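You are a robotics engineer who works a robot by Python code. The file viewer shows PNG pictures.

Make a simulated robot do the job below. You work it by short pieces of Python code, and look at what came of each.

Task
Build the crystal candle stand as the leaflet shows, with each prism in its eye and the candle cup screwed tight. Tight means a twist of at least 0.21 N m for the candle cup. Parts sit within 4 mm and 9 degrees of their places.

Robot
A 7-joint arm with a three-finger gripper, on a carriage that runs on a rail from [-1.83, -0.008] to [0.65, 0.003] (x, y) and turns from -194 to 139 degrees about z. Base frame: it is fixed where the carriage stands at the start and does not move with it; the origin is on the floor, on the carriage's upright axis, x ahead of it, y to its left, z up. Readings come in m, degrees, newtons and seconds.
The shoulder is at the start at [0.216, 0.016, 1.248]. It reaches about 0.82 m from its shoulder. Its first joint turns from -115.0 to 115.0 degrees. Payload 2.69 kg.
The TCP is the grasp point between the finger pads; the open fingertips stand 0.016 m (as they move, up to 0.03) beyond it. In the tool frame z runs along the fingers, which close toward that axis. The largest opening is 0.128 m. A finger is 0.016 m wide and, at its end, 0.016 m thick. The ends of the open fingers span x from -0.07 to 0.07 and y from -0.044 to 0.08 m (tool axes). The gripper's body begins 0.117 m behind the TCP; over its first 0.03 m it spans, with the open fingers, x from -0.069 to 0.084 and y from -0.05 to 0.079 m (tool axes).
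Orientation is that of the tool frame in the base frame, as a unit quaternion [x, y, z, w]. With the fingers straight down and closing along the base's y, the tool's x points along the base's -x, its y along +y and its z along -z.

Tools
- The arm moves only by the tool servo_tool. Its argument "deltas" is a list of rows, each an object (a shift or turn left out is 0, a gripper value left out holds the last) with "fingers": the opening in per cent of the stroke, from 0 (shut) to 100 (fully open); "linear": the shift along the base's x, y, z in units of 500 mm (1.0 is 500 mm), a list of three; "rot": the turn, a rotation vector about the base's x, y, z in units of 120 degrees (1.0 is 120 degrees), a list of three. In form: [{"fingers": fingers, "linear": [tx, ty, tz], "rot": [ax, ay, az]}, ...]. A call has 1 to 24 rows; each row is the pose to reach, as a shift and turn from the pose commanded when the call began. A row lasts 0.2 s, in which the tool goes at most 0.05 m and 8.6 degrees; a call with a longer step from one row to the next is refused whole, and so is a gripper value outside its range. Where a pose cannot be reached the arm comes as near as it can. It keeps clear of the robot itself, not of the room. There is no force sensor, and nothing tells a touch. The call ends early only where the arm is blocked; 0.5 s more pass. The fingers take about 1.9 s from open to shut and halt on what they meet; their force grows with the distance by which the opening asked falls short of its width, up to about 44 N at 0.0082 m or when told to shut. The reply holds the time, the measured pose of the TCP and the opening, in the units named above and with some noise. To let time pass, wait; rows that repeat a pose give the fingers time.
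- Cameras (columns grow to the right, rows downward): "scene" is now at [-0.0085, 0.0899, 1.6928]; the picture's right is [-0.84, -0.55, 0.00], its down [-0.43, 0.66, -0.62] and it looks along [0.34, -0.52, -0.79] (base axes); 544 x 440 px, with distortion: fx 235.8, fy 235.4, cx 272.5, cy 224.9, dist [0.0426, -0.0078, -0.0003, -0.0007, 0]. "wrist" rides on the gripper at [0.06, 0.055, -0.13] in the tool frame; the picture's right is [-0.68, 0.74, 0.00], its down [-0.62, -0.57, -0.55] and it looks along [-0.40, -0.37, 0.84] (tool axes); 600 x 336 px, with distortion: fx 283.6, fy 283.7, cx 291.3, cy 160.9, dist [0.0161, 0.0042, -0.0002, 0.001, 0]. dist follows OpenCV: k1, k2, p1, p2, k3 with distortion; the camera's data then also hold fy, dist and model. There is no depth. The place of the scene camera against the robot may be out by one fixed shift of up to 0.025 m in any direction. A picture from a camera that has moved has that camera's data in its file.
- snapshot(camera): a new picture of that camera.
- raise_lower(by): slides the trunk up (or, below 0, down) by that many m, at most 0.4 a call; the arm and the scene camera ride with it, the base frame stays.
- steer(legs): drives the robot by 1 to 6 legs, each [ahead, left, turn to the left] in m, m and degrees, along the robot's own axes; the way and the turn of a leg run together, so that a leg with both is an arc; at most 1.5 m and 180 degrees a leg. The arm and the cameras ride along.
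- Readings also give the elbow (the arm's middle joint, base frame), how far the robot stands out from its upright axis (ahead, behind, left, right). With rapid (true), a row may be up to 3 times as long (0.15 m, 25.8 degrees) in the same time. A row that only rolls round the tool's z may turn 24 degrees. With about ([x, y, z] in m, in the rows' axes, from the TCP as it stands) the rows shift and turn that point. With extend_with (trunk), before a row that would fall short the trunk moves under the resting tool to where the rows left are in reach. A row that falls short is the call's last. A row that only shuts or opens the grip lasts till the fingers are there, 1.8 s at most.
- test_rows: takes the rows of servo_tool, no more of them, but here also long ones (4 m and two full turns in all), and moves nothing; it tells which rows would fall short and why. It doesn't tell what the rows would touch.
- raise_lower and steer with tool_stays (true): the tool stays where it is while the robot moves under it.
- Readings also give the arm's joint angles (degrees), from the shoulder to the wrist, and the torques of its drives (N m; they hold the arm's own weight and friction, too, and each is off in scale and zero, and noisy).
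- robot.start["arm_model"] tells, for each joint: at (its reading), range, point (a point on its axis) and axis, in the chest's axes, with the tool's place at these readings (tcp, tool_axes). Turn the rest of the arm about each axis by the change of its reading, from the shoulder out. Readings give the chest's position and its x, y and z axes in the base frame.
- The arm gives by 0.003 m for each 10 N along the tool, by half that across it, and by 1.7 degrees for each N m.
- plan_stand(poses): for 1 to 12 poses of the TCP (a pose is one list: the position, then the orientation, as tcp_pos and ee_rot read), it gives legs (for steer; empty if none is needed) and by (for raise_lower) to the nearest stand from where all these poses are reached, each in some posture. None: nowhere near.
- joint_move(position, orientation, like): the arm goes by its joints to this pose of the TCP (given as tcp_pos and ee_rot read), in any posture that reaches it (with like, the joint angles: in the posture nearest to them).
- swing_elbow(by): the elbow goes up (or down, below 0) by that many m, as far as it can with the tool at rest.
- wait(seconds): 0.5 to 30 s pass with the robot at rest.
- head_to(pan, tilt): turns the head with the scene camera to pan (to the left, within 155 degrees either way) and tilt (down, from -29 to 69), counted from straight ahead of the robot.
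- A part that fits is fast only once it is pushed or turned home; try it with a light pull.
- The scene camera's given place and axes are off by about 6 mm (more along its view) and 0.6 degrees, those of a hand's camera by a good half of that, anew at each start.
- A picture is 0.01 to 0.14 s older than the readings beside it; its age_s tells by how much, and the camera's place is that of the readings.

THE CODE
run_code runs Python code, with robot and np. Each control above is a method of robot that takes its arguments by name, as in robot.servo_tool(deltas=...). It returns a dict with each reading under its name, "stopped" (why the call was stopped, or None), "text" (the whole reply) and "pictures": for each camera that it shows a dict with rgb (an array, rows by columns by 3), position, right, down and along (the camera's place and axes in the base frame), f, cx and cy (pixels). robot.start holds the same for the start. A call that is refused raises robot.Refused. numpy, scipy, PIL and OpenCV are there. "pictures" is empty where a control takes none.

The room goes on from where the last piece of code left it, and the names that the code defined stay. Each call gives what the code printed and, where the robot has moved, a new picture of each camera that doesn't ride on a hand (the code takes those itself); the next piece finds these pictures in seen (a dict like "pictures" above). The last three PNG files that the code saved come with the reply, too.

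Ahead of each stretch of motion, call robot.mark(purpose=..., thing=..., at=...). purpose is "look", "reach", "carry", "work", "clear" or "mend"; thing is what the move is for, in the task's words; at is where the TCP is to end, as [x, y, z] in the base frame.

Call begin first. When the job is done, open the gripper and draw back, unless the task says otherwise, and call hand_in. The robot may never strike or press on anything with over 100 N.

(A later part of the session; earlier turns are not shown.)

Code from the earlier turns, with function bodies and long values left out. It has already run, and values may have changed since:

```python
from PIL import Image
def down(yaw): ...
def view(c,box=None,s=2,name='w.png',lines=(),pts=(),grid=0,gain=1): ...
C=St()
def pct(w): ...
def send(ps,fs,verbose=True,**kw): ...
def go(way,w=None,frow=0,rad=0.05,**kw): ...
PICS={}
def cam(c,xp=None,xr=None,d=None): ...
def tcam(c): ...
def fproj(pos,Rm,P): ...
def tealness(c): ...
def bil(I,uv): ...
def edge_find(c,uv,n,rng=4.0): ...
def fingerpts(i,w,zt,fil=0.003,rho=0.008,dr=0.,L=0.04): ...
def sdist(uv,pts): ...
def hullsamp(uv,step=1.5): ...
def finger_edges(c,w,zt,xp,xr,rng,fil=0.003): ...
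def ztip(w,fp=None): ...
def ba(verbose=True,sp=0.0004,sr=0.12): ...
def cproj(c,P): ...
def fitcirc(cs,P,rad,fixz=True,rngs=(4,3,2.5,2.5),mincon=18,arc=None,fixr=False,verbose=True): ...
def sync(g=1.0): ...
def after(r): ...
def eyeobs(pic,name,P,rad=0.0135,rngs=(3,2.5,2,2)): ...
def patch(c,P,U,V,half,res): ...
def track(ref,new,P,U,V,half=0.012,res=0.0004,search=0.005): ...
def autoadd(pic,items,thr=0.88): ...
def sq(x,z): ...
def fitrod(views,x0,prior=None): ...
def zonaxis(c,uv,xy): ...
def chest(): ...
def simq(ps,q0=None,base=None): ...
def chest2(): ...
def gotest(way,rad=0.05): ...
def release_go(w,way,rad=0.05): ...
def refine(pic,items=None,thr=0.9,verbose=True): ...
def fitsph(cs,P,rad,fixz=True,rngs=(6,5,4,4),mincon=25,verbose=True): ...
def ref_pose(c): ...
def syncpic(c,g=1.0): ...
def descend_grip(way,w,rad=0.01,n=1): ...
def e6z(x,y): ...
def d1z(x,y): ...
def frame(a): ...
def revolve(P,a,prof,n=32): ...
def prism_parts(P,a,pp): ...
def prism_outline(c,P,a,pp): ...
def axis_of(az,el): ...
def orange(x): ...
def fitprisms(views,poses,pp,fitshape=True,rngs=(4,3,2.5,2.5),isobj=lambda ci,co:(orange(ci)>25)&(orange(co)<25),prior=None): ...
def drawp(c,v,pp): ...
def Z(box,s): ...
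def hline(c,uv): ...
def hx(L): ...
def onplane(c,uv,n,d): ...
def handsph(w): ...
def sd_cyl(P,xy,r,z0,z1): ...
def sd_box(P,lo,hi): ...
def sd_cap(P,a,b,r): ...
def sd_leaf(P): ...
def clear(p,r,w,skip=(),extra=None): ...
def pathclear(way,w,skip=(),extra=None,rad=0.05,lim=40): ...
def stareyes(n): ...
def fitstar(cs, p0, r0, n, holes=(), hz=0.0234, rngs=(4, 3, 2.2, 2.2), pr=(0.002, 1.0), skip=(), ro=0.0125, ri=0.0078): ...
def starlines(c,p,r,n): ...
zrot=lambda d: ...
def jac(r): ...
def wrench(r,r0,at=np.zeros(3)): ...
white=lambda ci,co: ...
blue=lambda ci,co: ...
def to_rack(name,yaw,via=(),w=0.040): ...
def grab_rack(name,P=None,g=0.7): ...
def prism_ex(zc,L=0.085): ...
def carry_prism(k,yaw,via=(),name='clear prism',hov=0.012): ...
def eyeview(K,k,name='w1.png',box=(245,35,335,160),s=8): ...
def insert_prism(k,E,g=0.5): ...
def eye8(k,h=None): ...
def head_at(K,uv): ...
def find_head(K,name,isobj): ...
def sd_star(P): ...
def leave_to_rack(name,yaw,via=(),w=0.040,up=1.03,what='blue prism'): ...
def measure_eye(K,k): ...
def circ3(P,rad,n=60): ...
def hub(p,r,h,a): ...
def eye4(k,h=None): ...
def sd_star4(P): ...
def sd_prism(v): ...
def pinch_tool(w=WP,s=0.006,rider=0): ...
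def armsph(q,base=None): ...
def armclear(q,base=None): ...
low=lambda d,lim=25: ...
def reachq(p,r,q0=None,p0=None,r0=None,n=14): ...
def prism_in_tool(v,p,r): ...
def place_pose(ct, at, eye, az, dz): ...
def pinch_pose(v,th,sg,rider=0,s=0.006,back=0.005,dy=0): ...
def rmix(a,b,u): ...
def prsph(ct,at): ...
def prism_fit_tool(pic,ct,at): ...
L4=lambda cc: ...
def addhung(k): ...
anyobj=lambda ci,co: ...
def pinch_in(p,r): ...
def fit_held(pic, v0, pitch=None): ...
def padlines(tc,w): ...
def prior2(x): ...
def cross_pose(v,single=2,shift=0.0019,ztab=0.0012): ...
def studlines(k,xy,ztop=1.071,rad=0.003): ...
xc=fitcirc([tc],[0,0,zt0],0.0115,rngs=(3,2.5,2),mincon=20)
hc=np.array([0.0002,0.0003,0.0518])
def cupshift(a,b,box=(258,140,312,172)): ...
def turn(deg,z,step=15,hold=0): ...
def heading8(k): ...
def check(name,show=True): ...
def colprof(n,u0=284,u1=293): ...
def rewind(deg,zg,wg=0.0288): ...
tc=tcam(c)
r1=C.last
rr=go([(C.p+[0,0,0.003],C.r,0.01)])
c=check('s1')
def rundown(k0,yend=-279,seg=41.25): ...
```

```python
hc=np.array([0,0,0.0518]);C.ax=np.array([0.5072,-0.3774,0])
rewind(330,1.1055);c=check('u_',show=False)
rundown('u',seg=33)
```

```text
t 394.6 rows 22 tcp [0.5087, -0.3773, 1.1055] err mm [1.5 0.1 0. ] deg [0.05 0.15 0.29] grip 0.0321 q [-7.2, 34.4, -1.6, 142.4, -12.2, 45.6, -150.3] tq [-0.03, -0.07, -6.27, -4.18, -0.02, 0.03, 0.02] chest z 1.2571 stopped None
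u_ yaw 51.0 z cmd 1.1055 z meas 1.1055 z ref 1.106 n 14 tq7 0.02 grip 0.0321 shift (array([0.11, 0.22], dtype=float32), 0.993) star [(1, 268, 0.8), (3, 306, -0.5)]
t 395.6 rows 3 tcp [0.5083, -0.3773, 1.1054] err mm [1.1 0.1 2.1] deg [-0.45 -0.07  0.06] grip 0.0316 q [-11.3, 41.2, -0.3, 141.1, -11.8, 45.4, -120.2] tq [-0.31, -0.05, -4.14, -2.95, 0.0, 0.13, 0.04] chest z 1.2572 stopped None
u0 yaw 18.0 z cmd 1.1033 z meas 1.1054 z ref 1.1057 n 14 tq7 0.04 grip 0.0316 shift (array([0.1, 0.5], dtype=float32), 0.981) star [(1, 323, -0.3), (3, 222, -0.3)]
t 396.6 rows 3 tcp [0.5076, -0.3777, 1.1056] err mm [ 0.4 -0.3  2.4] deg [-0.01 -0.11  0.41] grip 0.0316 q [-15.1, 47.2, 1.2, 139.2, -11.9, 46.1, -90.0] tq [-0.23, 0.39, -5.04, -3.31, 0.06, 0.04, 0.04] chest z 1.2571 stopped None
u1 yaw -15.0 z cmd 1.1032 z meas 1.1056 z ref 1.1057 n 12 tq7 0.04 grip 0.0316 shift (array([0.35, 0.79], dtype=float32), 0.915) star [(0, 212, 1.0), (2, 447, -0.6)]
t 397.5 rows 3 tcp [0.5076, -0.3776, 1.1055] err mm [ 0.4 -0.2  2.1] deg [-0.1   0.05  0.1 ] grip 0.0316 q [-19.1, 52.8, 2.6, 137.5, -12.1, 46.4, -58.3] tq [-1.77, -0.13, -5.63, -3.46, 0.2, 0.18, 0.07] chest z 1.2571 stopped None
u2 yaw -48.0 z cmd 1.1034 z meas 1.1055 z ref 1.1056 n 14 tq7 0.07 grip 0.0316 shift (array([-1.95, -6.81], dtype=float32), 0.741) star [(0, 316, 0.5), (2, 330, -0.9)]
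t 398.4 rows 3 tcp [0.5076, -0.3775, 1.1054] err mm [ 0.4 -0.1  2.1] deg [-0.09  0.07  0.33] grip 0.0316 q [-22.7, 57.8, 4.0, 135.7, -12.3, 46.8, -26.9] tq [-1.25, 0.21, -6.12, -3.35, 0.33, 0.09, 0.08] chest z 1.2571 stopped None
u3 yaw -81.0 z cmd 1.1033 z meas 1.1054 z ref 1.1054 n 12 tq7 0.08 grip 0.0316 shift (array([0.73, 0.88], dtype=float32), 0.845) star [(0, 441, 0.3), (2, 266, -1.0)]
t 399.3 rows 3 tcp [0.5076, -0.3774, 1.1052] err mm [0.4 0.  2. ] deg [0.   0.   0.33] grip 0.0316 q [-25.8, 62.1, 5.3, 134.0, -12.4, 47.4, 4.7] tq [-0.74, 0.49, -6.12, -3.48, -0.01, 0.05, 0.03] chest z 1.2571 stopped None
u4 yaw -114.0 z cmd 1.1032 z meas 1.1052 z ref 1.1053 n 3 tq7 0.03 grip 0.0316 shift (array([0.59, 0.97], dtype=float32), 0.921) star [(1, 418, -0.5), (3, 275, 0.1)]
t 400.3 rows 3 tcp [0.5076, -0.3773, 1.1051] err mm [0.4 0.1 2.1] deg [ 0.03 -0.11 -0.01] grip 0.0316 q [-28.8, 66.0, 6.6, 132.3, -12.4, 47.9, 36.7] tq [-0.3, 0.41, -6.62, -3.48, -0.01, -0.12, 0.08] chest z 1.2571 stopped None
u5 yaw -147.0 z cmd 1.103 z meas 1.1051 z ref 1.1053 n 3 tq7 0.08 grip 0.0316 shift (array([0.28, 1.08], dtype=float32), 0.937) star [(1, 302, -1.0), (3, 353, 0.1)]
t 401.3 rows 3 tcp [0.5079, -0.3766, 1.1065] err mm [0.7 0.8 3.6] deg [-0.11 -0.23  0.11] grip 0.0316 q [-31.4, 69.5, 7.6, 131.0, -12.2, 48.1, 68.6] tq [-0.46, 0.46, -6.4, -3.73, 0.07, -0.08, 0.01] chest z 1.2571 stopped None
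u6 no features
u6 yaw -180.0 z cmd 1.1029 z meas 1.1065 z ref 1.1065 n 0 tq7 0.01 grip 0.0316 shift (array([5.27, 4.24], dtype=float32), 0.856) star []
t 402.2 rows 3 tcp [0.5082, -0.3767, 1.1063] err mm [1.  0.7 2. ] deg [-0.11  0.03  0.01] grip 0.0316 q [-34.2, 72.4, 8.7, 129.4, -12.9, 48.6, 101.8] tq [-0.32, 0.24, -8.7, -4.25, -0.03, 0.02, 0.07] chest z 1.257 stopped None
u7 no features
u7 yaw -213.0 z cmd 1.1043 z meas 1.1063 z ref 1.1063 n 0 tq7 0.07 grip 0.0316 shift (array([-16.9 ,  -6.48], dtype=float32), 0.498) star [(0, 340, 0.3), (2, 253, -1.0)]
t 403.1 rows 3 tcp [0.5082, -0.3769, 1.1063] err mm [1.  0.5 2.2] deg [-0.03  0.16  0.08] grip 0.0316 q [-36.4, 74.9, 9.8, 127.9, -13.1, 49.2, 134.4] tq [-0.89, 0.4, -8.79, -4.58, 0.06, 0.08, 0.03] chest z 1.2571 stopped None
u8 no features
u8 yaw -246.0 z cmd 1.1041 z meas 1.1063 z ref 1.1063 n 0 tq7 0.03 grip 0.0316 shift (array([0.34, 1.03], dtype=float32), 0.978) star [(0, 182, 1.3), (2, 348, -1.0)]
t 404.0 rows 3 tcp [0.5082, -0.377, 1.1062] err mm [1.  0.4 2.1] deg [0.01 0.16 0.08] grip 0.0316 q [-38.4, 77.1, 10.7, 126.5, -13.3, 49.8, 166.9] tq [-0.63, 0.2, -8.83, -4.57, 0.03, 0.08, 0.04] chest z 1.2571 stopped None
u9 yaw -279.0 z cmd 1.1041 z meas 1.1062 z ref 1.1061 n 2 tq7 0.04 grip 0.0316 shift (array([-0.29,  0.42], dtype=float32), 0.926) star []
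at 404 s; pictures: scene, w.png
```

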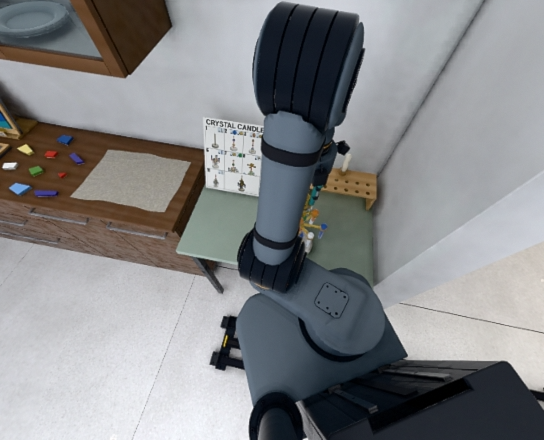

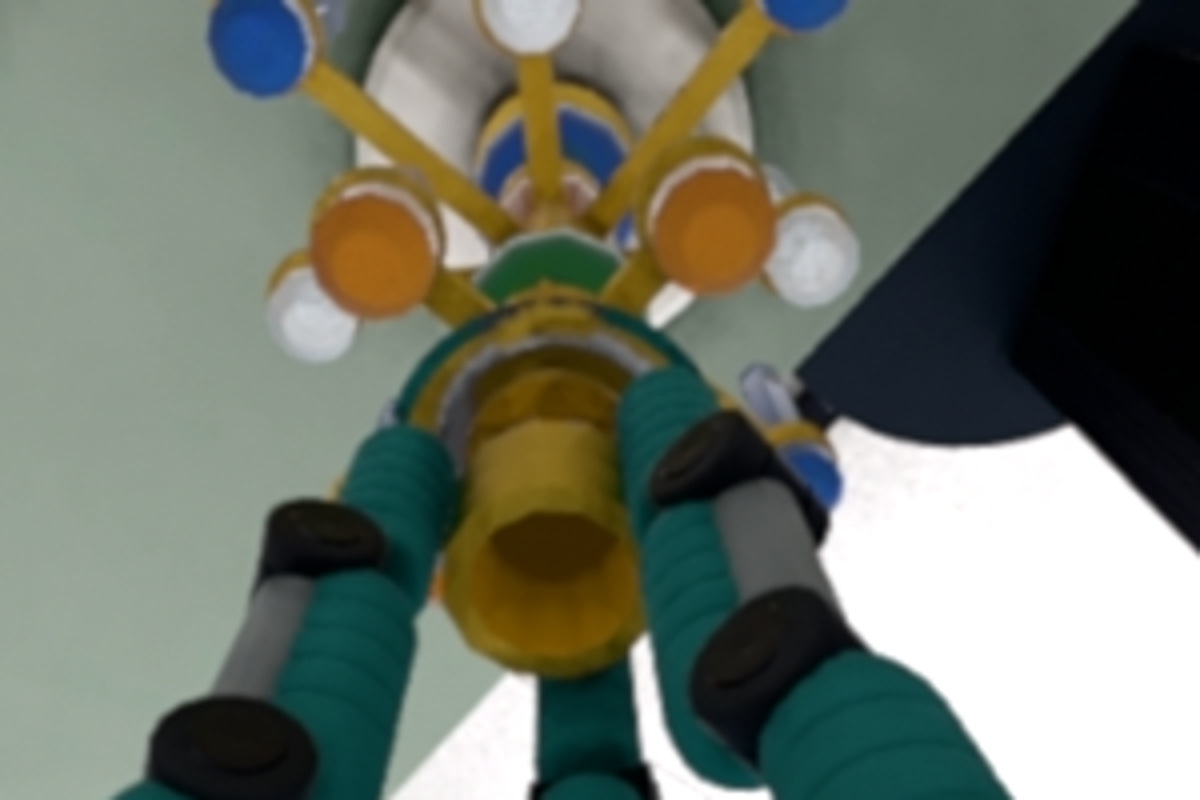

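```python
rewind(330,1.1045);c=check('v_',show=False)
def rundown(k0,z0,yend=-279,seg=22,thr=0.115):
    i=0;y0=C.yaw
    while C.yaw>yend+1:
        d=min(seg,C.yaw-yend);zt=z0-(y0-C.yaw+d)/360*0.001
        r=turn(d,zt,step=12);c=check('%s%d'%(k0,i));i+=1
        hs=[h for _,n,h in heading8(cam(c))]
        if abs(r['joint torques'][6])>thr or (hs and abs(np.mean(hs))>2.5): print('twist rises');return False
    return True
rundown('v',1.1025,seg=30)
```

```text
t 409.7 rows 22 tcp [0.5082, -0.3769, 1.1067] err mm [1.  0.5 2.2] deg [0.   0.   0.18] grip 0.0316 q [-7.3, 34.8, -1.4, 142.6, -11.7, 45.1, -150.9] tq [-0.03, 0.01, -6.19, -3.98, 0.01, -0.01, 0.01] chest z 1.2575 stopped None
v_ yaw 51.0 z cmd 1.1045 z meas 1.1067 z ref 1.1067 n 13 tq7 0.01 grip 0.0316 shift (array([0.07, 0.29], dtype=float32), 0.985) star [(1, 255, 0.3), (3, 347, -0.9)]
t 410.7 rows 3 tcp [0.5081, -0.3769, 1.1066] err mm [0.9 0.5 4.2] deg [-0.23 -0.04  0.32] grip 0.0316 q [-11.1, 41.0, -0.2, 141.3, -11.7, 45.1, -123.4] tq [-0.51, 0.19, -4.97, -3.33, -0.08, -0.01, 0.03] chest z 1.2576 stopped None
v0 yaw 21.0 z cmd 1.1024 z meas 1.1066 z ref 1.1064 n 12 tq7 0.03 grip 0.0316 shift (array([-0.12,  0.24], dtype=float32), 0.978) star [(1, 352, -0.0), (3, 227, -0.1)]
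t 411.6 rows 3 tcp [0.5081, -0.3771, 1.1063] err mm [0.9 0.3 4. ] deg [0.01 0.11 0.17] grip 0.0316 q [-14.9, 46.6, 1.3, 139.5, -12.0, 45.6, -95.0] tq [-0.3, 0.48, -5.06, -2.96, -0.05, 0.37, 0.03] chest z 1.2575 stopped None
v1 yaw -9.0 z cmd 1.1023 z meas 1.1063 z ref 1.1061 n 12 tq7 0.03 grip 0.0316 shift (array([-0.07,  1.16], dtype=float32), 0.904) star []
t 412.5 rows 3 tcp [0.508, -0.3771, 1.1062] err mm [0.8 0.3 4. ] deg [0.04 0.11 0.46] grip 0.0316 q [-18.4, 51.8, 2.5, 138.0, -12.1, 45.8, -66.9] tq [-0.47, 0.42, -5.43, -3.33, -0.08, 0.13, 0.06] chest z 1.2575 stopped None
v2 yaw -39.0 z cmd 1.1022 z meas 1.1062 z ref 1.1063 n 9 tq7 0.06 grip 0.0316 shift (array([-2.35, -9.48], dtype=float32), 0.661) star [(0, 306, 1.0), (2, 367, -1.3)]
t 413.4 rows 3 tcp [0.508, -0.3771, 1.1061] err mm [0.8 0.3 3.9] deg [-0.03  0.16  0.44] grip 0.0316 q [-21.8, 56.3, 3.8, 136.3, -12.4, 46.3, -38.2] tq [-1.27, 0.11, -5.73, -3.36, 0.2, 0.2, 0.04] chest z 1.2575 stopped None
v3 yaw -69.0 z cmd 1.1022 z meas 1.1061 z ref 1.1056 n 15 tq7 0.04 grip 0.0316 shift (array([0.51, 0.17], dtype=float32), 0.815) star [(0, 397, 0.4), (2, 296, -1.1)]
t 414.3 rows 3 tcp [0.5062, -0.3775, 1.1048] err mm [-1.  -0.1  2.7] deg [-0.14  0.34  0.4 ] grip 0.0316 q [-24.9, 60.5, 5.0, 134.8, -12.5, 46.5, -9.3] tq [-1.0, 0.1, -6.01, -3.31, 0.21, 0.21, 0.05] chest z 1.2575 stopped None
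v4 yaw -99.0 z cmd 1.1021 z meas 1.1048 z ref 1.1049 n 5 tq7 0.05 grip 0.0316 shift (array([0.7 , 0.84], dtype=float32), 0.91) star []
t 415.2 rows 3 tcp [0.506, -0.3775, 1.1046] err mm [-1.2 -0.1  2.6] deg [-0.05  0.1   0.44] grip 0.0316 q [-27.5, 64.2, 6.2, 133.3, -12.3, 47.1, 19.3] tq [-0.43, 0.32, -6.36, -3.44, -0.01, -0.03, 0.03] chest z 1.2575 stopped None
v5 yaw -129.0 z cmd 1.102 z meas 1.1046 z ref 1.1046 n 3 tq7 0.03 grip 0.0316 shift (array([0.3 , 0.83], dtype=float32), 0.925) star [(1, 348, 0.4), (3, 303, -0.5)]
t 416.1 rows 3 tcp [0.506, -0.3773, 1.1045] err mm [-1.2  0.1  2.6] deg [0.   0.   0.32] grip 0.0316 q [-30.1, 67.5, 7.3, 131.8, -12.5, 47.6, 48.5] tq [-0.35, 0.27, -6.69, -3.65, -0.08, 0.02, 0.03] chest z 1.2575 stopped None
v6 yaw -159.0 z cmd 1.1019 z meas 1.1045 z ref 1.1046 n 3 tq7 0.03 grip 0.0316 shift (array([1.89, 1.27], dtype=float32), 0.764) star [(1, 264, -0.2), (3, 362, -0.6)]
t 417.0 rows 3 tcp [0.506, -0.3772, 1.1044] err mm [-1.2  0.2  2.6] deg [0.01 0.11 0.28] grip 0.0316 q [-32.4, 70.3, 8.4, 130.2, -12.7, 48.2, 77.9] tq [-0.15, 0.3, -7.08, -4.0, -0.04, -0.41, 0.05] chest z 1.2575 stopped None
v7 no features
v7 yaw -189.0 z cmd 1.1018 z meas 1.1044 z ref 1.1044 n 0 tq7 0.05 grip 0.0316 shift None star []
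t 418.0 rows 3 tcp [0.5061, -0.3771, 1.1044] err mm [-1.1  0.3  2.7] deg [ 0.11 -0.04  0.46] grip 0.0316 q [-34.6, 72.9, 9.3, 129.0, -12.8, 48.6, 107.2] tq [-0.46, 0.23, -7.31, -3.25, -0.07, -0.09, 0.06] chest z 1.2575 stopped None
v8 no features
v8 yaw -219.0 z cmd 1.1018 z meas 1.1044 z ref 1.1044 n 0 tq7 0.06 grip 0.0316 shift (array([-2.02, -0.54], dtype=float32), 0.827) star [(0, 327, 0.1), (2, 287, -0.0)]
t 419.0 rows 3 tcp [0.5063, -0.3771, 1.1043] err mm [-0.9  0.3  2.6] deg [0.   0.   0.35] grip 0.0316 q [-36.6, 75.3, 10.1, 127.8, -12.9, 49.0, 136.8] tq [-0.38, 0.54, -7.41, -3.57, -0.1, 0.03, 0.03] chest z 1.2575 stopped None
v9 no features
v9 yaw -249.0 z cmd 1.1017 z meas 1.1043 z ref 1.1043 n 0 tq7 0.03 grip 0.0316 shift (array([0.08, 0.87], dtype=float32), 0.983) star [(0, 185, 0.7), (2, 361, -0.5)]
t 419.9 rows 3 tcp [0.5068, -0.3787, 1.1042] err mm [-0.4 -1.3  2.6] deg [ 0.   -0.    0.24] grip 0.0316 q [-38.4, 77.3, 10.9, 126.6, -13.0, 49.4, 166.4] tq [-0.29, 0.59, -7.27, -3.54, -0.13, 0.05, 0.08] chest z 1.2575 stopped None
v10 yaw -279.0 z cmd 1.1016 z meas 1.1042 z ref 1.1042 n 2 tq7 0.08 grip 0.0316 shift (array([-0.47,  0.24], dtype=float32), 0.925) star []
at 420 s; pictures: scene, w.png
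```

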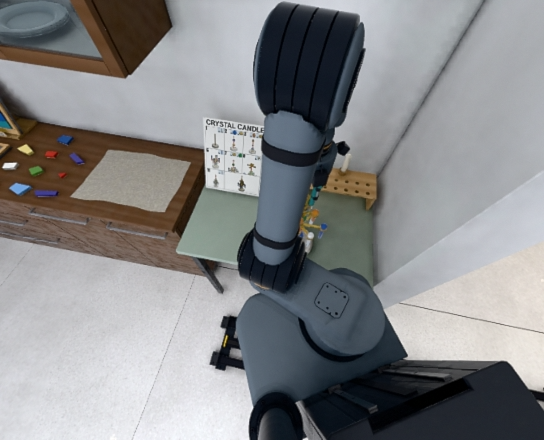

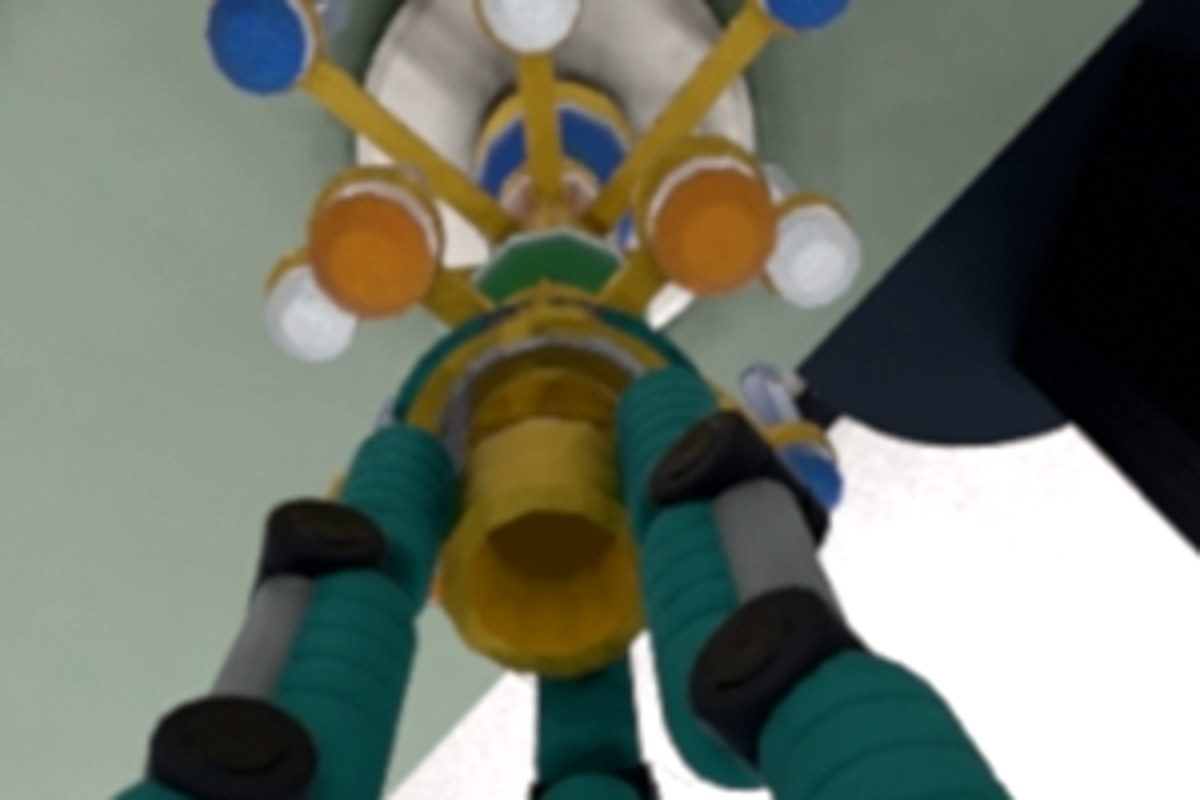

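```python
for n in ('t7','u9','v10'):
    print(n,'cup',cupshift('r4',n),'amberL',cupshift('r4',n,(222,35,265,85)),'amberR',cupshift('r4',n,(305,28,348,78)),'dish',cupshift('r4',n,(248,72,275,105)),'far',cupshift('r4',n,(340,70,430,120)))
for n in ('s0','u_','v_'):
    print(n,'cup',cupshift('s0',n),'amberL',cupshift('s0',n,(212,62,252,108)),'amberT',cupshift('s0',n,(280,15,320,62)),'blueL',cupshift('s0',n,(185,35,225,75)))
ims=[view(tcam(n),(235,55,345,178),6,None,gain=1.4) for n in ('r4','t7','u9','v10')]
im=Image.new('RGB',(1320,1476))
for i,m in enumerate(ims): im.paste(m,(i%2*660,i//2*738))
im.save('w0.png')
```

```text
t7 cup (array([-0.08,  0.35], dtype=float32), 0.979) amberL (array([-0.4 ,  0.52], dtype=float32), 0.961) amberR (array([-0.19,  0.44], dtype=float32), 0.944) dish (array([0.11, 0.78], dtype=float32), 0.982) far (array([-0.24, -0.64], dtype=float32), 0.998)
u9 cup (array([0.19, 0.34], dtype=float32), 0.977) amberL (array([-0.05,  0.31], dtype=float32), 0.973) amberR (array([0.43, 0.76], dtype=float32), 0.935) dish (array([0.75, 0.97], dtype=float32), 0.943) far (array([-0.82, -0.04], dtype=float32), 0.998)
v10 cup (array([-0.  ,  0.06], dtype=float32), 0.996) amberL (array([-0.26, -0.01], dtype=float32), 0.976) amberR (array([0.54, 0.7 ], dtype=float32), 0.969) dish (array([0.43, 0.78], dtype=float32), 0.89) far (array([-0.66, -0.04], dtype=float32), 0.997)
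s0 cup (array([-0., -0.], dtype=float32), 1.0) amberL (array([0., 0.], dtype=float32), 1.0) amberT (array([0., 0.], dtype=float32), 1.0) blueL (array([ 0., -0.], dtype=float32), 1.0)
u_ cup (array([ 0.29, -0.79], dtype=float32), 0.989) amberL (array([ 0.22, -0.1 ], dtype=float32), 0.972) amberT (array([ 0.45, -0.53], dtype=float32), 0.945) blueL (array([ 0.04, -0.17], dtype=float32), 0.986)
v_ cup (array([ 0.23, -0.68], dtype=float32), 0.991) amberL (array([-0.1 , -0.07], dtype=float32), 0.98) amberT (array([ 0.47, -0.61], dtype=float32), 0.936) blueL (array([-0.32, -0.45], dtype=float32), 0.881)
at 420 s; pictures: w0.png
```

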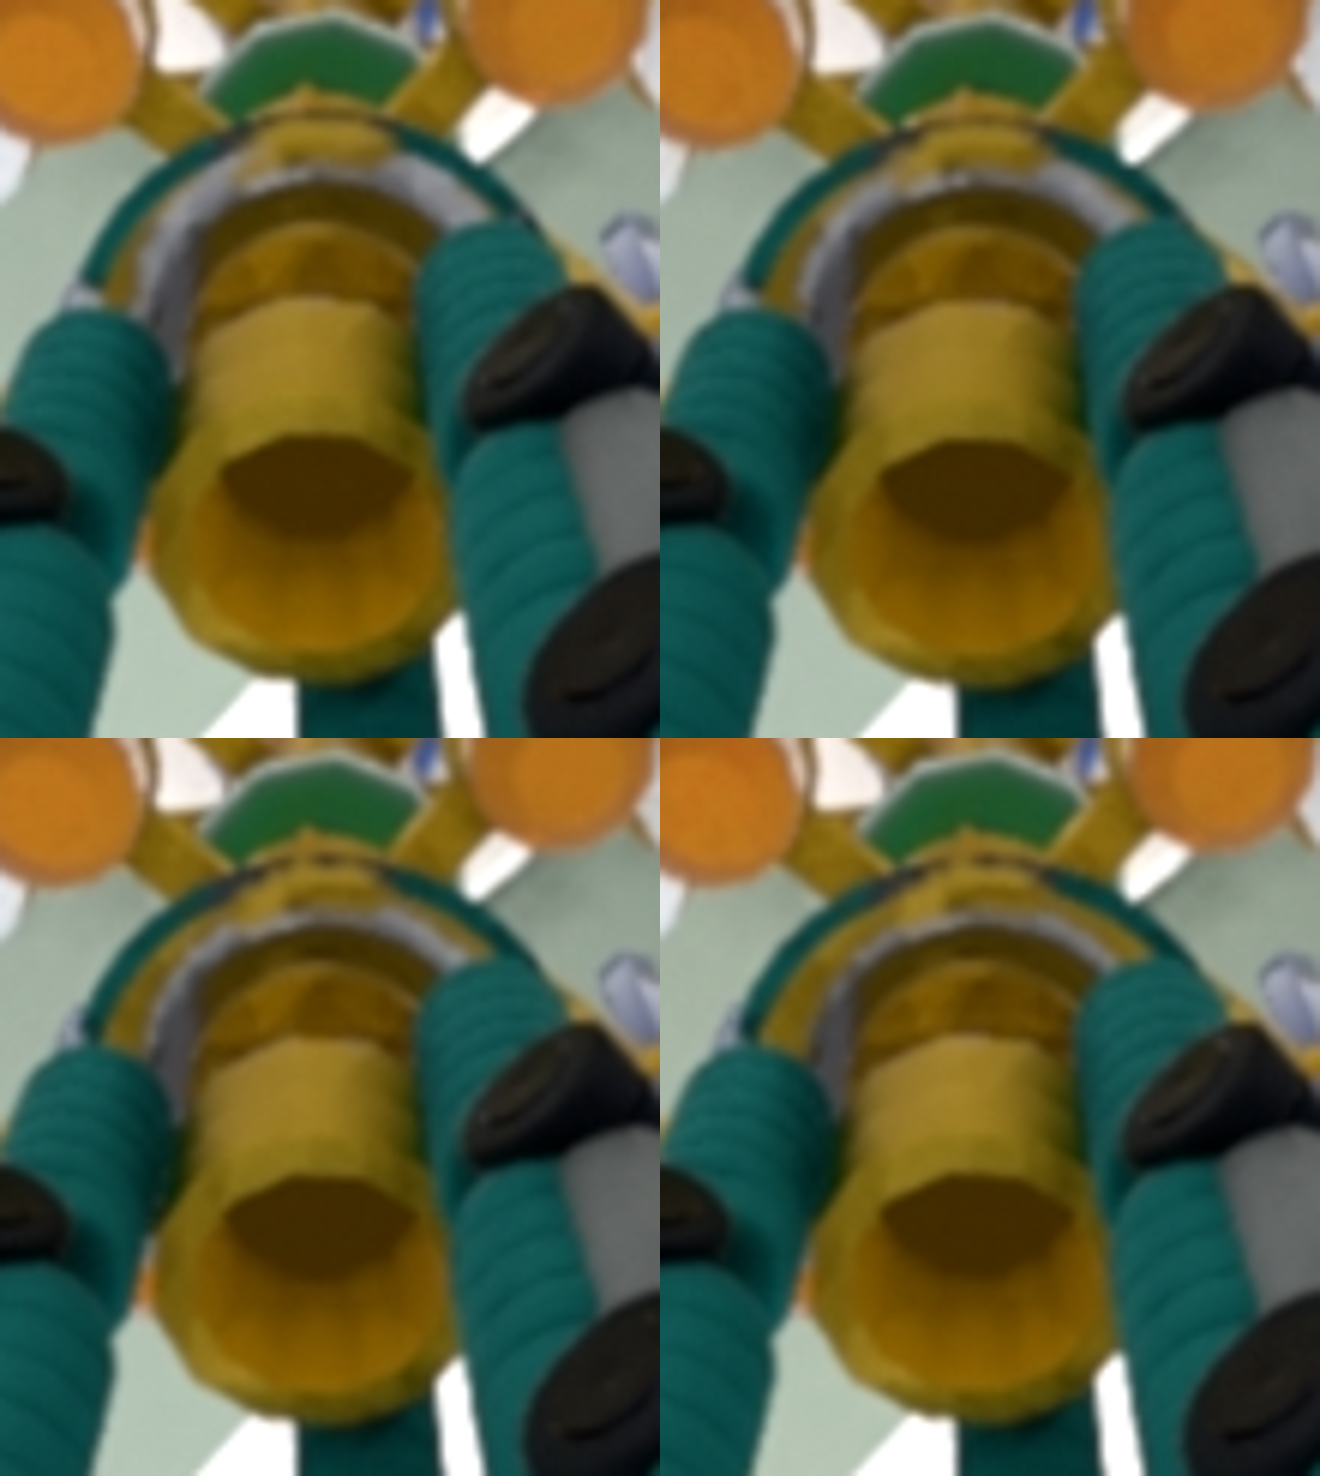

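```python
from scipy.ndimage import map_coordinates, gaussian_filter1d
def edgepos(n,circ_c,rad,arc,chan,sign,rng=3):
    tc=tcam(n);t=np.radians(np.linspace(arc[0],arc[1],21));U=np.c_[np.cos(t),np.sin(t),0*t];uv=cproj(tc,np.array(circ_c)+rad*U)
    im=chan(tc['rgb'].astype(float));s=np.arange(-rng,rng+.01,0.1)
    pr=np.mean([map_coordinates(im,[v+s,u+0*s],order=3) for u,v in uv],0);g=sign*np.gradient(gaussian_filter1d(pr,3));i=g.argmax()
    w=np.clip(g-0.5*g[i],0,None)*(np.abs(s-s[i])<1.5);return (w*s).sum()/w.sum()
blue=lambda im:im[...,2];red=lambda im:im[...,0]
for names in (('q5','q6','s0','u_','v_'),('r0','t1','u2','v2'),('r1','t3','u4','v4'),('r2','t4','u6','v6'),('r4','t7','u9','v10')):
    print([ (n,round(edgepos(n,[0.0002,0.0003,0.0535],0.0185,(10,75),blue,-1),2),round(edgepos(n,xc[:3],xc[3],(10,75),red,-1),2)) for n in names])
```

```text
[('q5', np.float64(-1.56), np.float64(-0.18)), ('q6', np.float64(-1.55), np.float64(-0.21)), ('s0', np.float64(-0.42), np.float64(0.86)), ('u_', np.float64(-0.73), np.float64(-0.03)), ('v_', np.float64(-0.35), np.float64(0.17))]
[('r0', np.float64(-2.28), np.float64(0.31)), ('t1', np.float64(-1.69), np.float64(0.96)), ('u2', np.float64(-1.72), np.float64(0.8)), ('v2', np.float64(-1.67), np.float64(0.33))]
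[('r1', np.float64(-2.09), np.float64(0.41)), ('t3', np.float64(-1.2), np.float64(0.94)), ('u4', np.float64(-1.19), np.float64(0.83)), ('v4', np.float64(-1.4), np.float64(0.66))]
[('r2', np.float64(-1.18), np.float64(0.32)), ('t4', np.float64(-0.42), np.float64(0.87)), ('u6', np.float64(0.16), np.float64(0.62)), ('v6', np.float64(-0.13), np.float64(0.52))]
[('r4', np.float64(-0.27), np.float64(0.21)), ('t7', np.float64(0.6), np.float64(1.0)), ('u9', np.float64(0.87), np.float64(0.85)), ('v10', np.float64(0.92), np.float64(0.51))]
at 420 s; pictures: none, as the robot has not moved
```

```python
for n in ('p1','p2','p3'):
    tc=tcam(n);a=fitcirc([tc],[0.0002,0.0003,0.029],0.0185,rngs=(2.5,2,2),mincon=12);b=fitcirc([tc],[-0.0005,-0.0004,0.0227],0.029,rngs=(2.5,2,2),mincon=20)
print('foot')
for n in ('q1','q2','q3'):
    print(n,edgepos(n,[0.0002,0.0003,0.0522],0.015,(10,75),red,1),edgepos(n,[0.0002,0.0003,0.0522],0.015,(10,75),red,-1))
ims=[view(tcam(n),(255,70,325,125),10,None,gain=1.8,lines=[cproj(tcam(n),circ3([0.0002,0.0003,0.0535],0.0185))]) for n in ('q3','q4','q6','v_','v4','v10')]
im=Image.new('RGB',(1400,1650))
for i,m in enumerate(ims): im.paste(m,(i%2*700,i//2*550))
im.save('w0.png')
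```

```text
circle [0.0003 0.0001 0.029 ] dia mm 37.6 rms 0.41 n 56
circle [-0.0006 -0.0005  0.0227] dia mm 58.6 rms 0.11 n 44
circle [0.0001 0.0002 0.029 ] dia mm 37.4 rms 0.29 n 58
circle [-0.0006 -0.0006  0.0227] dia mm 58.3 rms 0.24 n 46
circle [0.0001 0.0002 0.029 ] dia mm 37.4 rms 0.3 n 58
circle [-0.0005 -0.0006  0.0227] dia mm 58.3 rms 0.18 n 48
foot
q1 1.669544933956489 -2.295975983166851
q2 -0.01825418988047258 2.3377956208869852
q3 0.05230401987790422 2.4615528354889347
at 420 s; pictures: w0.png
```

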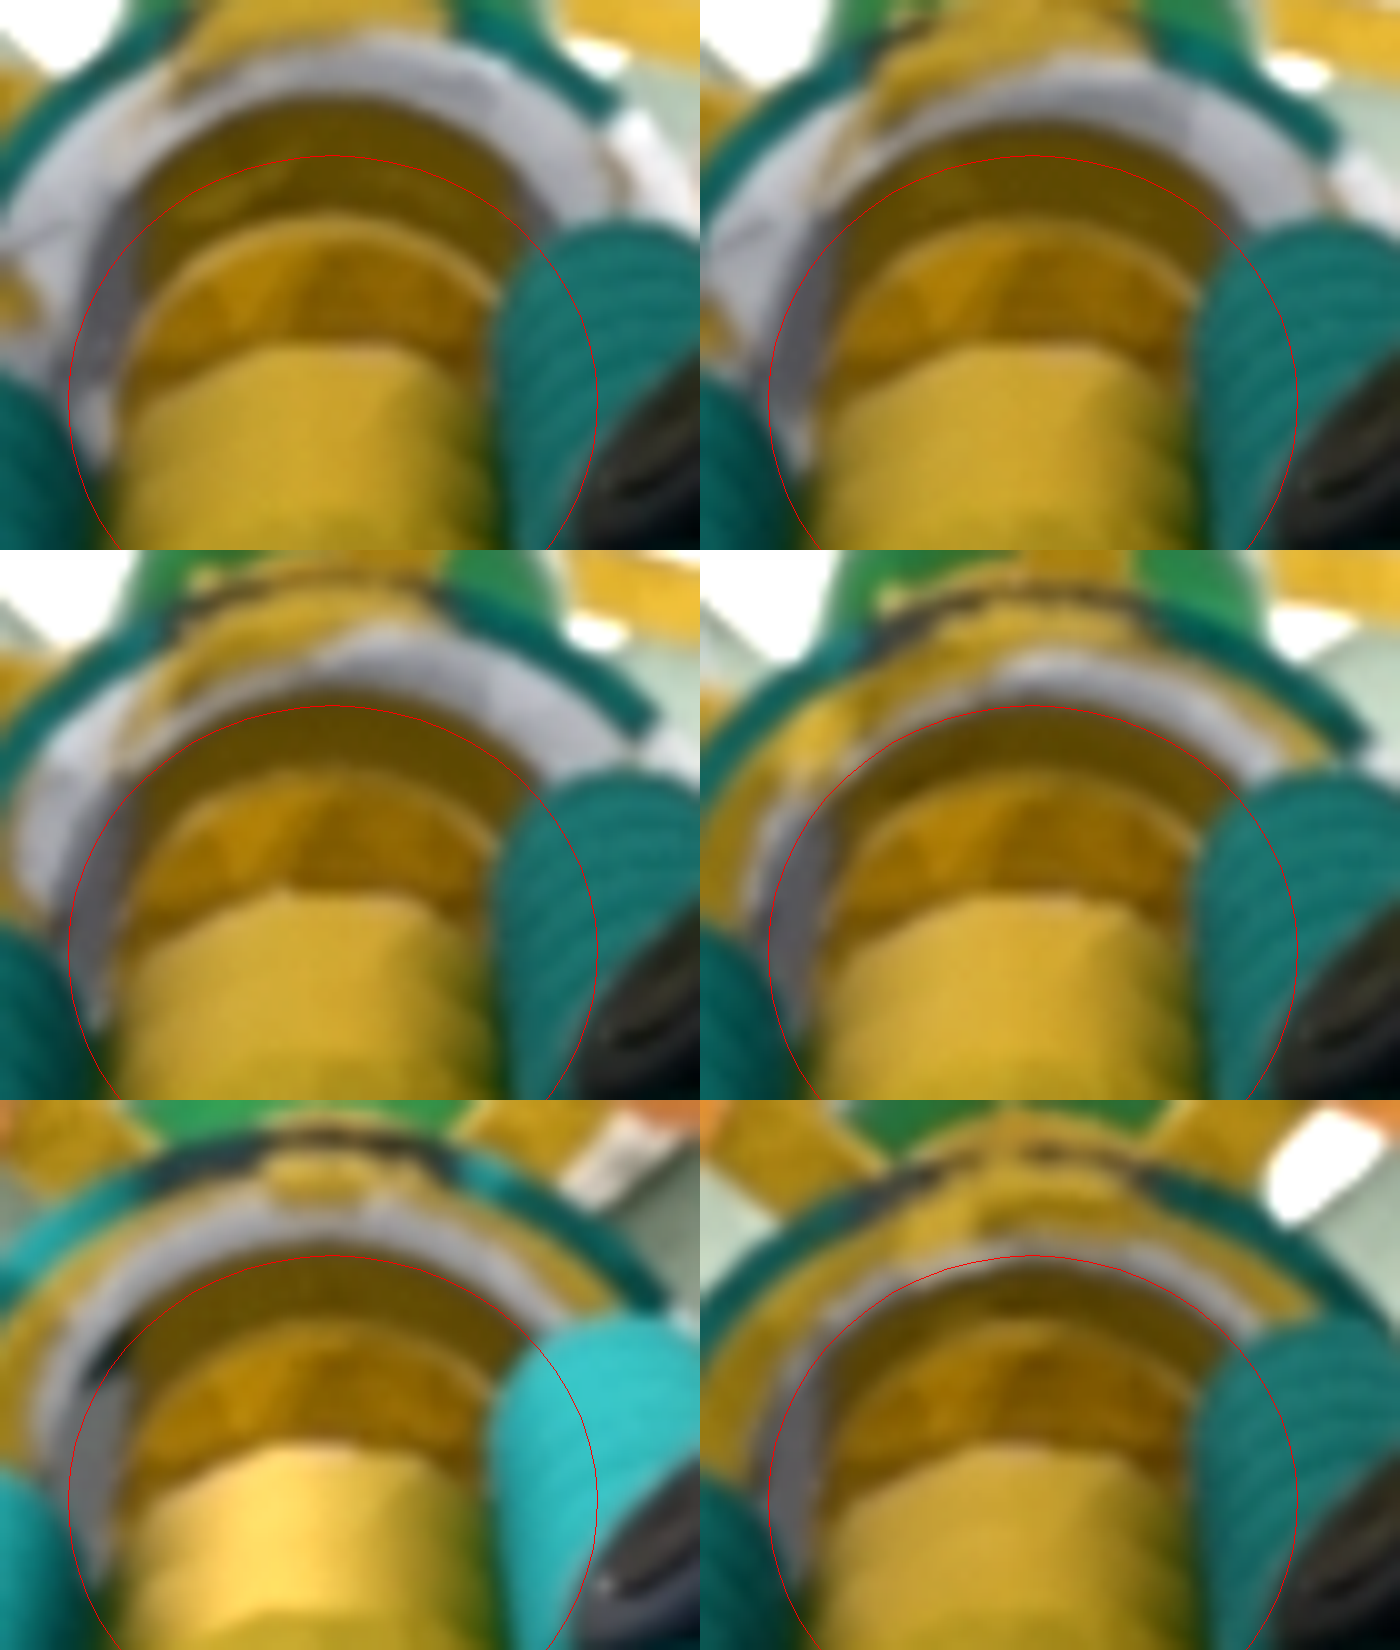

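```python
rewind(330,1.1036);c=check('w_',show=False)
rundown('w',1.1017,seg=36.7)
```

```text
t 425.1 rows 22 tcp [0.5065, -0.3786, 1.1045] err mm [-0.7 -1.2  0.9] deg [-0.26  0.    0.29] grip 0.0316 q [-7.1, 34.6, -1.5, 142.9, -11.6, 44.7, -150.8] tq [-0.42, -0.08, -5.64, -4.11, -0.07, 0.05, 0.04] chest z 1.2572 stopped None
w_ yaw 51.0 z cmd 1.1036 z meas 1.1045 z ref 1.1044 n 13 tq7 0.04 grip 0.0316 shift (array([-0.22,  1.06], dtype=float32), 0.992) star [(1, 264, 1.1), (3, 350, -1.4)]
t 426.3 rows 4 tcp [0.5066, -0.3786, 1.1043] err mm [-0.6 -1.2  2.7] deg [-0.11 -0.01 -0.05] grip 0.0316 q [-14.1, 45.6, 0.9, 140.1, -11.8, 45.2, -118.0] tq [-0.11, 0.69, -5.04, -3.42, -0.08, 0.07, 0.06] chest z 1.2571 stopped None
w0 yaw 14.299999999999997 z cmd 1.1016 z meas 1.1043 z ref 1.1043 n 11 tq7 0.06 grip 0.0316 shift (array([-0.22,  1.07], dtype=float32), 0.975) star [(1, 411, 0.7), (3, 228, -0.8)]
t 427.4 rows 4 tcp [0.5068, -0.3785, 1.1042] err mm [-0.4 -1.1  2.7] deg [-0.2   0.16 -0.09] grip 0.0316 q [-18.5, 52.0, 2.4, 138.3, -11.9, 45.4, -83.2] tq [-0.63, 0.5, -5.27, -3.38, -0.02, 0.17, 0.04] chest z 1.2571 stopped None
w1 yaw -22.400000000000006 z cmd 1.1015 z meas 1.1042 z ref 1.1042 n 8 tq7 0.04 grip 0.0316 shift (array([0.19, 1.47], dtype=float32), 0.893) star [(0, 263, 0.2), (2, 414, -0.0)]
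t 428.7 rows 4 tcp [0.5067, -0.3786, 1.1039] err mm [-0.5 -1.2  2.5] deg [-0.21 -0.14 -0.13] grip 0.0316 q [-22.3, 57.6, 3.9, 136.5, -11.5, 45.8, -48.8] tq [-0.4, 0.51, -6.13, -3.2, -0.06, 0.07, 0.07] chest z 1.2571 stopped None
w2 yaw -59.10000000000001 z cmd 1.1014 z meas 1.1039 z ref 1.1038 n 13 tq7 0.07 grip 0.0316 shift (array([0.2 , 1.71], dtype=float32), 0.804) star [(0, 368, 0.1), (2, 306, -0.4)]
t 429.8 rows 4 tcp [0.5078, -0.3786, 1.1037] err mm [ 0.6 -1.2  2.4] deg [-0.26 -0.23  0.29] grip 0.0316 q [-25.8, 62.3, 5.5, 134.5, -11.7, 46.4, -13.7] tq [-0.58, 0.52, -6.61, -3.12, 0.04, 0.0, 0.05] chest z 1.2571 stopped None
w3 yaw -95.80000000000001 z cmd 1.1013 z meas 1.1037 z ref 1.1036 n 6 tq7 0.05 grip 0.0316 shift (array([0.65, 1.78], dtype=float32), 0.901) star []
t 430.9 rows 4 tcp [0.5078, -0.3788, 1.1034] err mm [ 0.6 -1.4  2.2] deg [-0.06 -0.15  0.04] grip 0.0316 q [-29.2, 66.4, 6.9, 132.6, -12.1, 46.9, 22.4] tq [-0.29, 0.54, -6.34, -3.32, -0.02, 0.08, 0.04] chest z 1.2571 stopped None
w4 yaw -132.5 z cmd 1.1012 z meas 1.1034 z ref 1.1035 n 3 tq7 0.04 grip 0.0316 shift (array([0.29, 1.88], dtype=float32), 0.915) star [(1, 357, -0.6), (3, 319, -0.1)]
t 432.0 rows 4 tcp [0.5077, -0.3788, 1.1033] err mm [ 0.5 -1.4  2.2] deg [-0.34 -0.03  0.11] grip 0.0316 q [-32.2, 70.1, 8.2, 130.9, -12.4, 47.4, 58.6] tq [-0.34, 0.31, -6.25, -3.38, -0.14, 0.12, 0.05] chest z 1.2571 stopped None
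w5 yaw -169.2 z cmd 1.1011 z meas 1.1033 z ref 1.1032 n 2 tq7 0.05 grip 0.0316 shift (array([ 3.66, -9.5 ], dtype=float32), 0.338) star [(1, 241, -1.2), (3, 433, -0.2)]
t 433.3 rows 4 tcp [0.5076, -0.3788, 1.1032] err mm [ 0.4 -1.4  2.2] deg [-0.17  0.27  0.13] grip 0.0316 q [-34.9, 73.1, 9.3, 129.2, -12.8, 48.0, 94.9] tq [-0.52, 0.27, -7.8, -3.74, -0.02, 0.08, 0.06] chest z 1.2571 stopped None
w6 no features
w6 yaw -205.89999999999998 z cmd 1.101 z meas 1.1032 z ref 1.1032 n 0 tq7 0.06 grip 0.0316 shift None star [(0, 369, -0.8), (2, 234, 0.4)]
t 434.4 rows 4 tcp [0.5067, -0.377, 1.1024] err mm [-0.5  0.4  1.5] deg [-0.16 -0.04 -0.07] grip 0.0316 q [-37.1, 76.0, 10.4, 127.7, -12.6, 48.6, 130.5] tq [0.12, 0.16, -7.59, -3.89, -0.05, 0.2, 0.05] chest z 1.257 stopped None
w7 no features
w7 yaw -242.59999999999997 z cmd 1.1009 z meas 1.1024 z ref 1.1024 n 0 tq7 0.05 grip 0.0316 shift (array([-0.09,  1.93], dtype=float32), 0.982) star [(0, 268, -0.1), (2, 346, -0.6)]
t 435.5 rows 4 tcp [0.5068, -0.377, 1.1023] err mm [-0.4  0.4  1.5] deg [ 0.25  0.06 -0.17] grip 0.0316 q [-39.1, 78.0, 11.6, 126.0, -13.3, 49.6, 167.0] tq [0.64, -0.2, -7.61, -3.57, -0.09, 0.02, 0.05] chest z 1.2571 stopped None
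w8 yaw -279.0 z cmd 1.1008 z meas 1.1023 z ref 1.1024 n 2 tq7 0.05 grip 0.0316 shift (array([-0.59,  1.33], dtype=float32), 0.949) star []
at 435 s; pictures: scene, w.png
```

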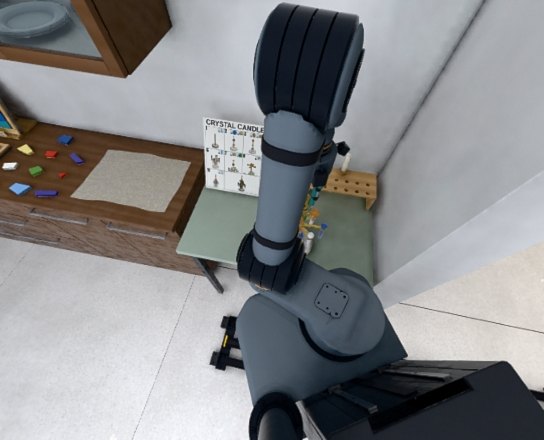

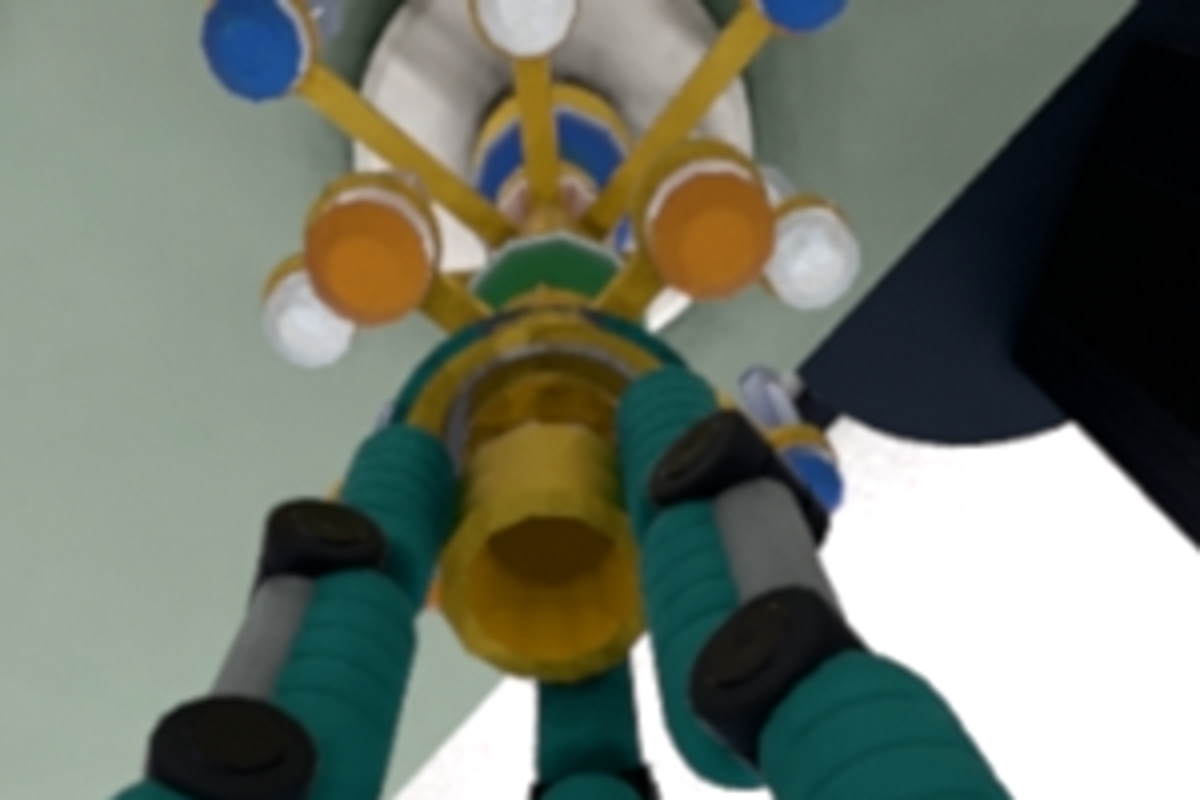

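```python
def gapfit(names):
    A=[];b=[];cs=[]
    for n in names:
        c=PICS[n];y=np.arctan2(*c['rot'].apply([0.06,0.055,0])[[1,0]])
        f=edgepos(n,[0.0002,0.0003,0.053],0.0187,(10,75),blue,-1,rng=3.5);cu=edgepos(n,xc[:3],xc[3],(10,75),red,-1)
        A.append([1,np.cos(y),np.sin(y)]);b.append(0.053-f/0.45*1e-3-(0.0522-cu*1e-3));cs.append(cu)
    x=np.linalg.lstsq(np.array(A),np.array(b)*1e3,rcond=None)[0];return x.round(2),np.round(np.array(b)*1e3,1),np.round(cs,2)
for names in (['q6']+['r%d'%i for i in range(5)],['s0']+['t%d'%i for i in range(8)],['u_']+['u%d'%i for i in range(10)],['v_']+['v%d'%i for i in range(11)],['w_']+['w%d'%i for i in range(9)]):
    print(names[0],*gapfit(names))
```

```text
q6 [4.44 0.65 2.75] [3.9 6.9 6.3 3.6 1.7 1.5] [-0.21  0.31  0.41  0.32  0.27  0.21]
s0 [2.95 0.37 2.77] [2.4 4.4 5.5 5.4 4.3 2.5 1.  0.3 0.3] [0.86 0.91 0.96 0.92 0.94 0.87 0.85 1.15 1.  ]
u_ [2.7  0.27 3.08] [ 2.2  4.5  5.1  5.5  5.2  4.1  2.5  0.9  0.3 -0.5 -0.4] [-0.03  0.48  0.76  0.8   0.87  0.83  0.76  0.62  0.82  0.87  0.85]
v_ [2.13 0.41 3.08] [ 1.6  3.5  4.2  4.9  4.9  4.5  2.9  1.5  0.3 -0.5 -1.3 -0.9] [0.17 0.23 0.26 0.33 0.4  0.66 0.57 0.52 0.5  0.48 0.49 0.51]
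w_ [-0.02  0.    3.41] [-0.1  1.8  3.1  3.3  2.1  0.3 -1.7 -2.9 -3.3 -2.9] [0.9  1.06 1.29 1.56 1.51 1.6  1.55 1.49 1.62 1.79]
at 435 s; pictures: none, as the robot has not moved
```

```python
rewind(330,1.1028);c=check('x_',show=False)
rundown('x',1.1012,seg=22)
```

```text
t 440.8 rows 22 tcp [0.5065, -0.3772, 1.1032] err mm [-0.7  0.2  0.4] deg [-0.1  -0.05 -0.07] grip 0.0316 q [-8.8, 37.5, -0.7, 142.2, -11.4, 44.7, -151.7] tq [-0.03, -0.07, -6.14, -4.25, -0.03, 0.01, 0.01] chest z 1.257 stopped None
x_ yaw 51.0 z cmd 1.1028 z meas 1.1032 z ref 1.1034 n 13 tq7 0.01 grip 0.0316 shift (array([0.23, 1.05], dtype=float32), 0.992) star [(1, 300, 1.3), (3, 352, -1.5)]
t 441.6 rows 2 tcp [0.5064, -0.3771, 1.1031] err mm [-0.8  0.3  2. ] deg [-0.19 -0.17  0.18] grip 0.0316 q [-11.6, 41.8, 0.3, 141.2, -11.5, 44.6, -131.5] tq [-0.78, 0.31, -5.07, -3.53, 0.04, 0.15, 0.03] chest z 1.2571 stopped None
x0 yaw 29.0 z cmd 1.1011 z meas 1.1031 z ref 1.1033 n 12 tq7 0.03 grip 0.0316 shift (array([0.16, 1.04], dtype=float32), 0.987) star [(1, 337, 0.8), (3, 284, -1.3)]
t 442.3 rows 2 tcp [0.5064, -0.3772, 1.1029] err mm [-0.8  0.2  1.8] deg [0.22 0.13 0.45] grip 0.0316 q [-14.4, 45.8, 1.4, 139.8, -12.0, 45.3, -110.7] tq [-1.55, -0.22, -5.43, -3.09, 0.19, 0.46, 0.01] chest z 1.257 stopped None
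x1 yaw 7.0 z cmd 1.1011 z meas 1.1029 z ref 1.103 n 8 tq7 0.01 grip 0.0316 shift (array([0.27, 0.92], dtype=float32), 0.949) star [(1, 447, 0.8), (3, 179, -1.7)]
t 443.0 rows 2 tcp [0.5064, -0.3771, 1.1028] err mm [-0.8  0.3  1.8] deg [0.01 0.11 0.41] grip 0.0316 q [-16.9, 49.6, 2.3, 138.7, -12.1, 45.5, -90.2] tq [-0.87, 0.19, -5.25, -3.56, 0.12, 0.12, 0.04] chest z 1.257 stopped None
x2 yaw -15.0 z cmd 1.101 z meas 1.1028 z ref 1.1027 n 12 tq7 0.04 grip 0.0316 shift (array([0.39, 1.15], dtype=float32), 0.925) star [(0, 202, 1.4), (2, 433, -0.7)]
t 443.7 rows 2 tcp [0.5064, -0.377, 1.1027] err mm [-0.8  0.4  1.7] deg [0.07 0.22 0.28] grip 0.0316 q [-19.3, 53.2, 3.2, 137.6, -12.1, 45.8, -69.3] tq [-0.21, 0.29, -5.5, -3.38, 0.08, 0.25, 0.08] chest z 1.257 stopped None
x3 yaw -37.0 z cmd 1.101 z meas 1.1027 z ref 1.1028 n 8 tq7 0.08 grip 0.0316 shift (array([-1.54, -8.41], dtype=float32), 0.69) star [(0, 271, 0.9), (2, 374, -1.0)]
t 444.4 rows 2 tcp [0.5064, -0.3769, 1.1027] err mm [-0.8  0.5  1.8] deg [0.16 0.04 0.33] grip 0.0316 q [-21.7, 56.5, 4.1, 136.4, -12.1, 46.1, -48.4] tq [-0.33, 0.36, -5.96, -3.59, 0.11, 0.13, 0.11] chest z 1.257 stopped None
x4 yaw -59.0 z cmd 1.1009 z meas 1.1027 z ref 1.1026 n 13 tq7 0.11 grip 0.0316 shift (array([0.4 , 1.41], dtype=float32), 0.721) star [(0, 353, 0.6), (2, 320, -1.1)]
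t 445.1 rows 2 tcp [0.5076, -0.3773, 1.1027] err mm [0.4 0.1 1.9] deg [0.07 0.09 0.49] grip 0.0316 q [-23.9, 59.6, 5.0, 135.3, -12.2, 46.2, -27.5] tq [-0.38, 0.44, -6.25, -3.38, 0.11, -0.08, 0.14] chest z 1.257 stopped None
x5 yaw -81.0 z cmd 1.1008 z meas 1.1027 z ref 1.1027 n 12 tq7 0.14 grip 0.0316 shift (array([0.68, 1.25], dtype=float32), 0.826) star [(0, 401, 0.4), (2, 254, -1.3)]
twist rises
at 445 s; pictures: scene, w.png
```

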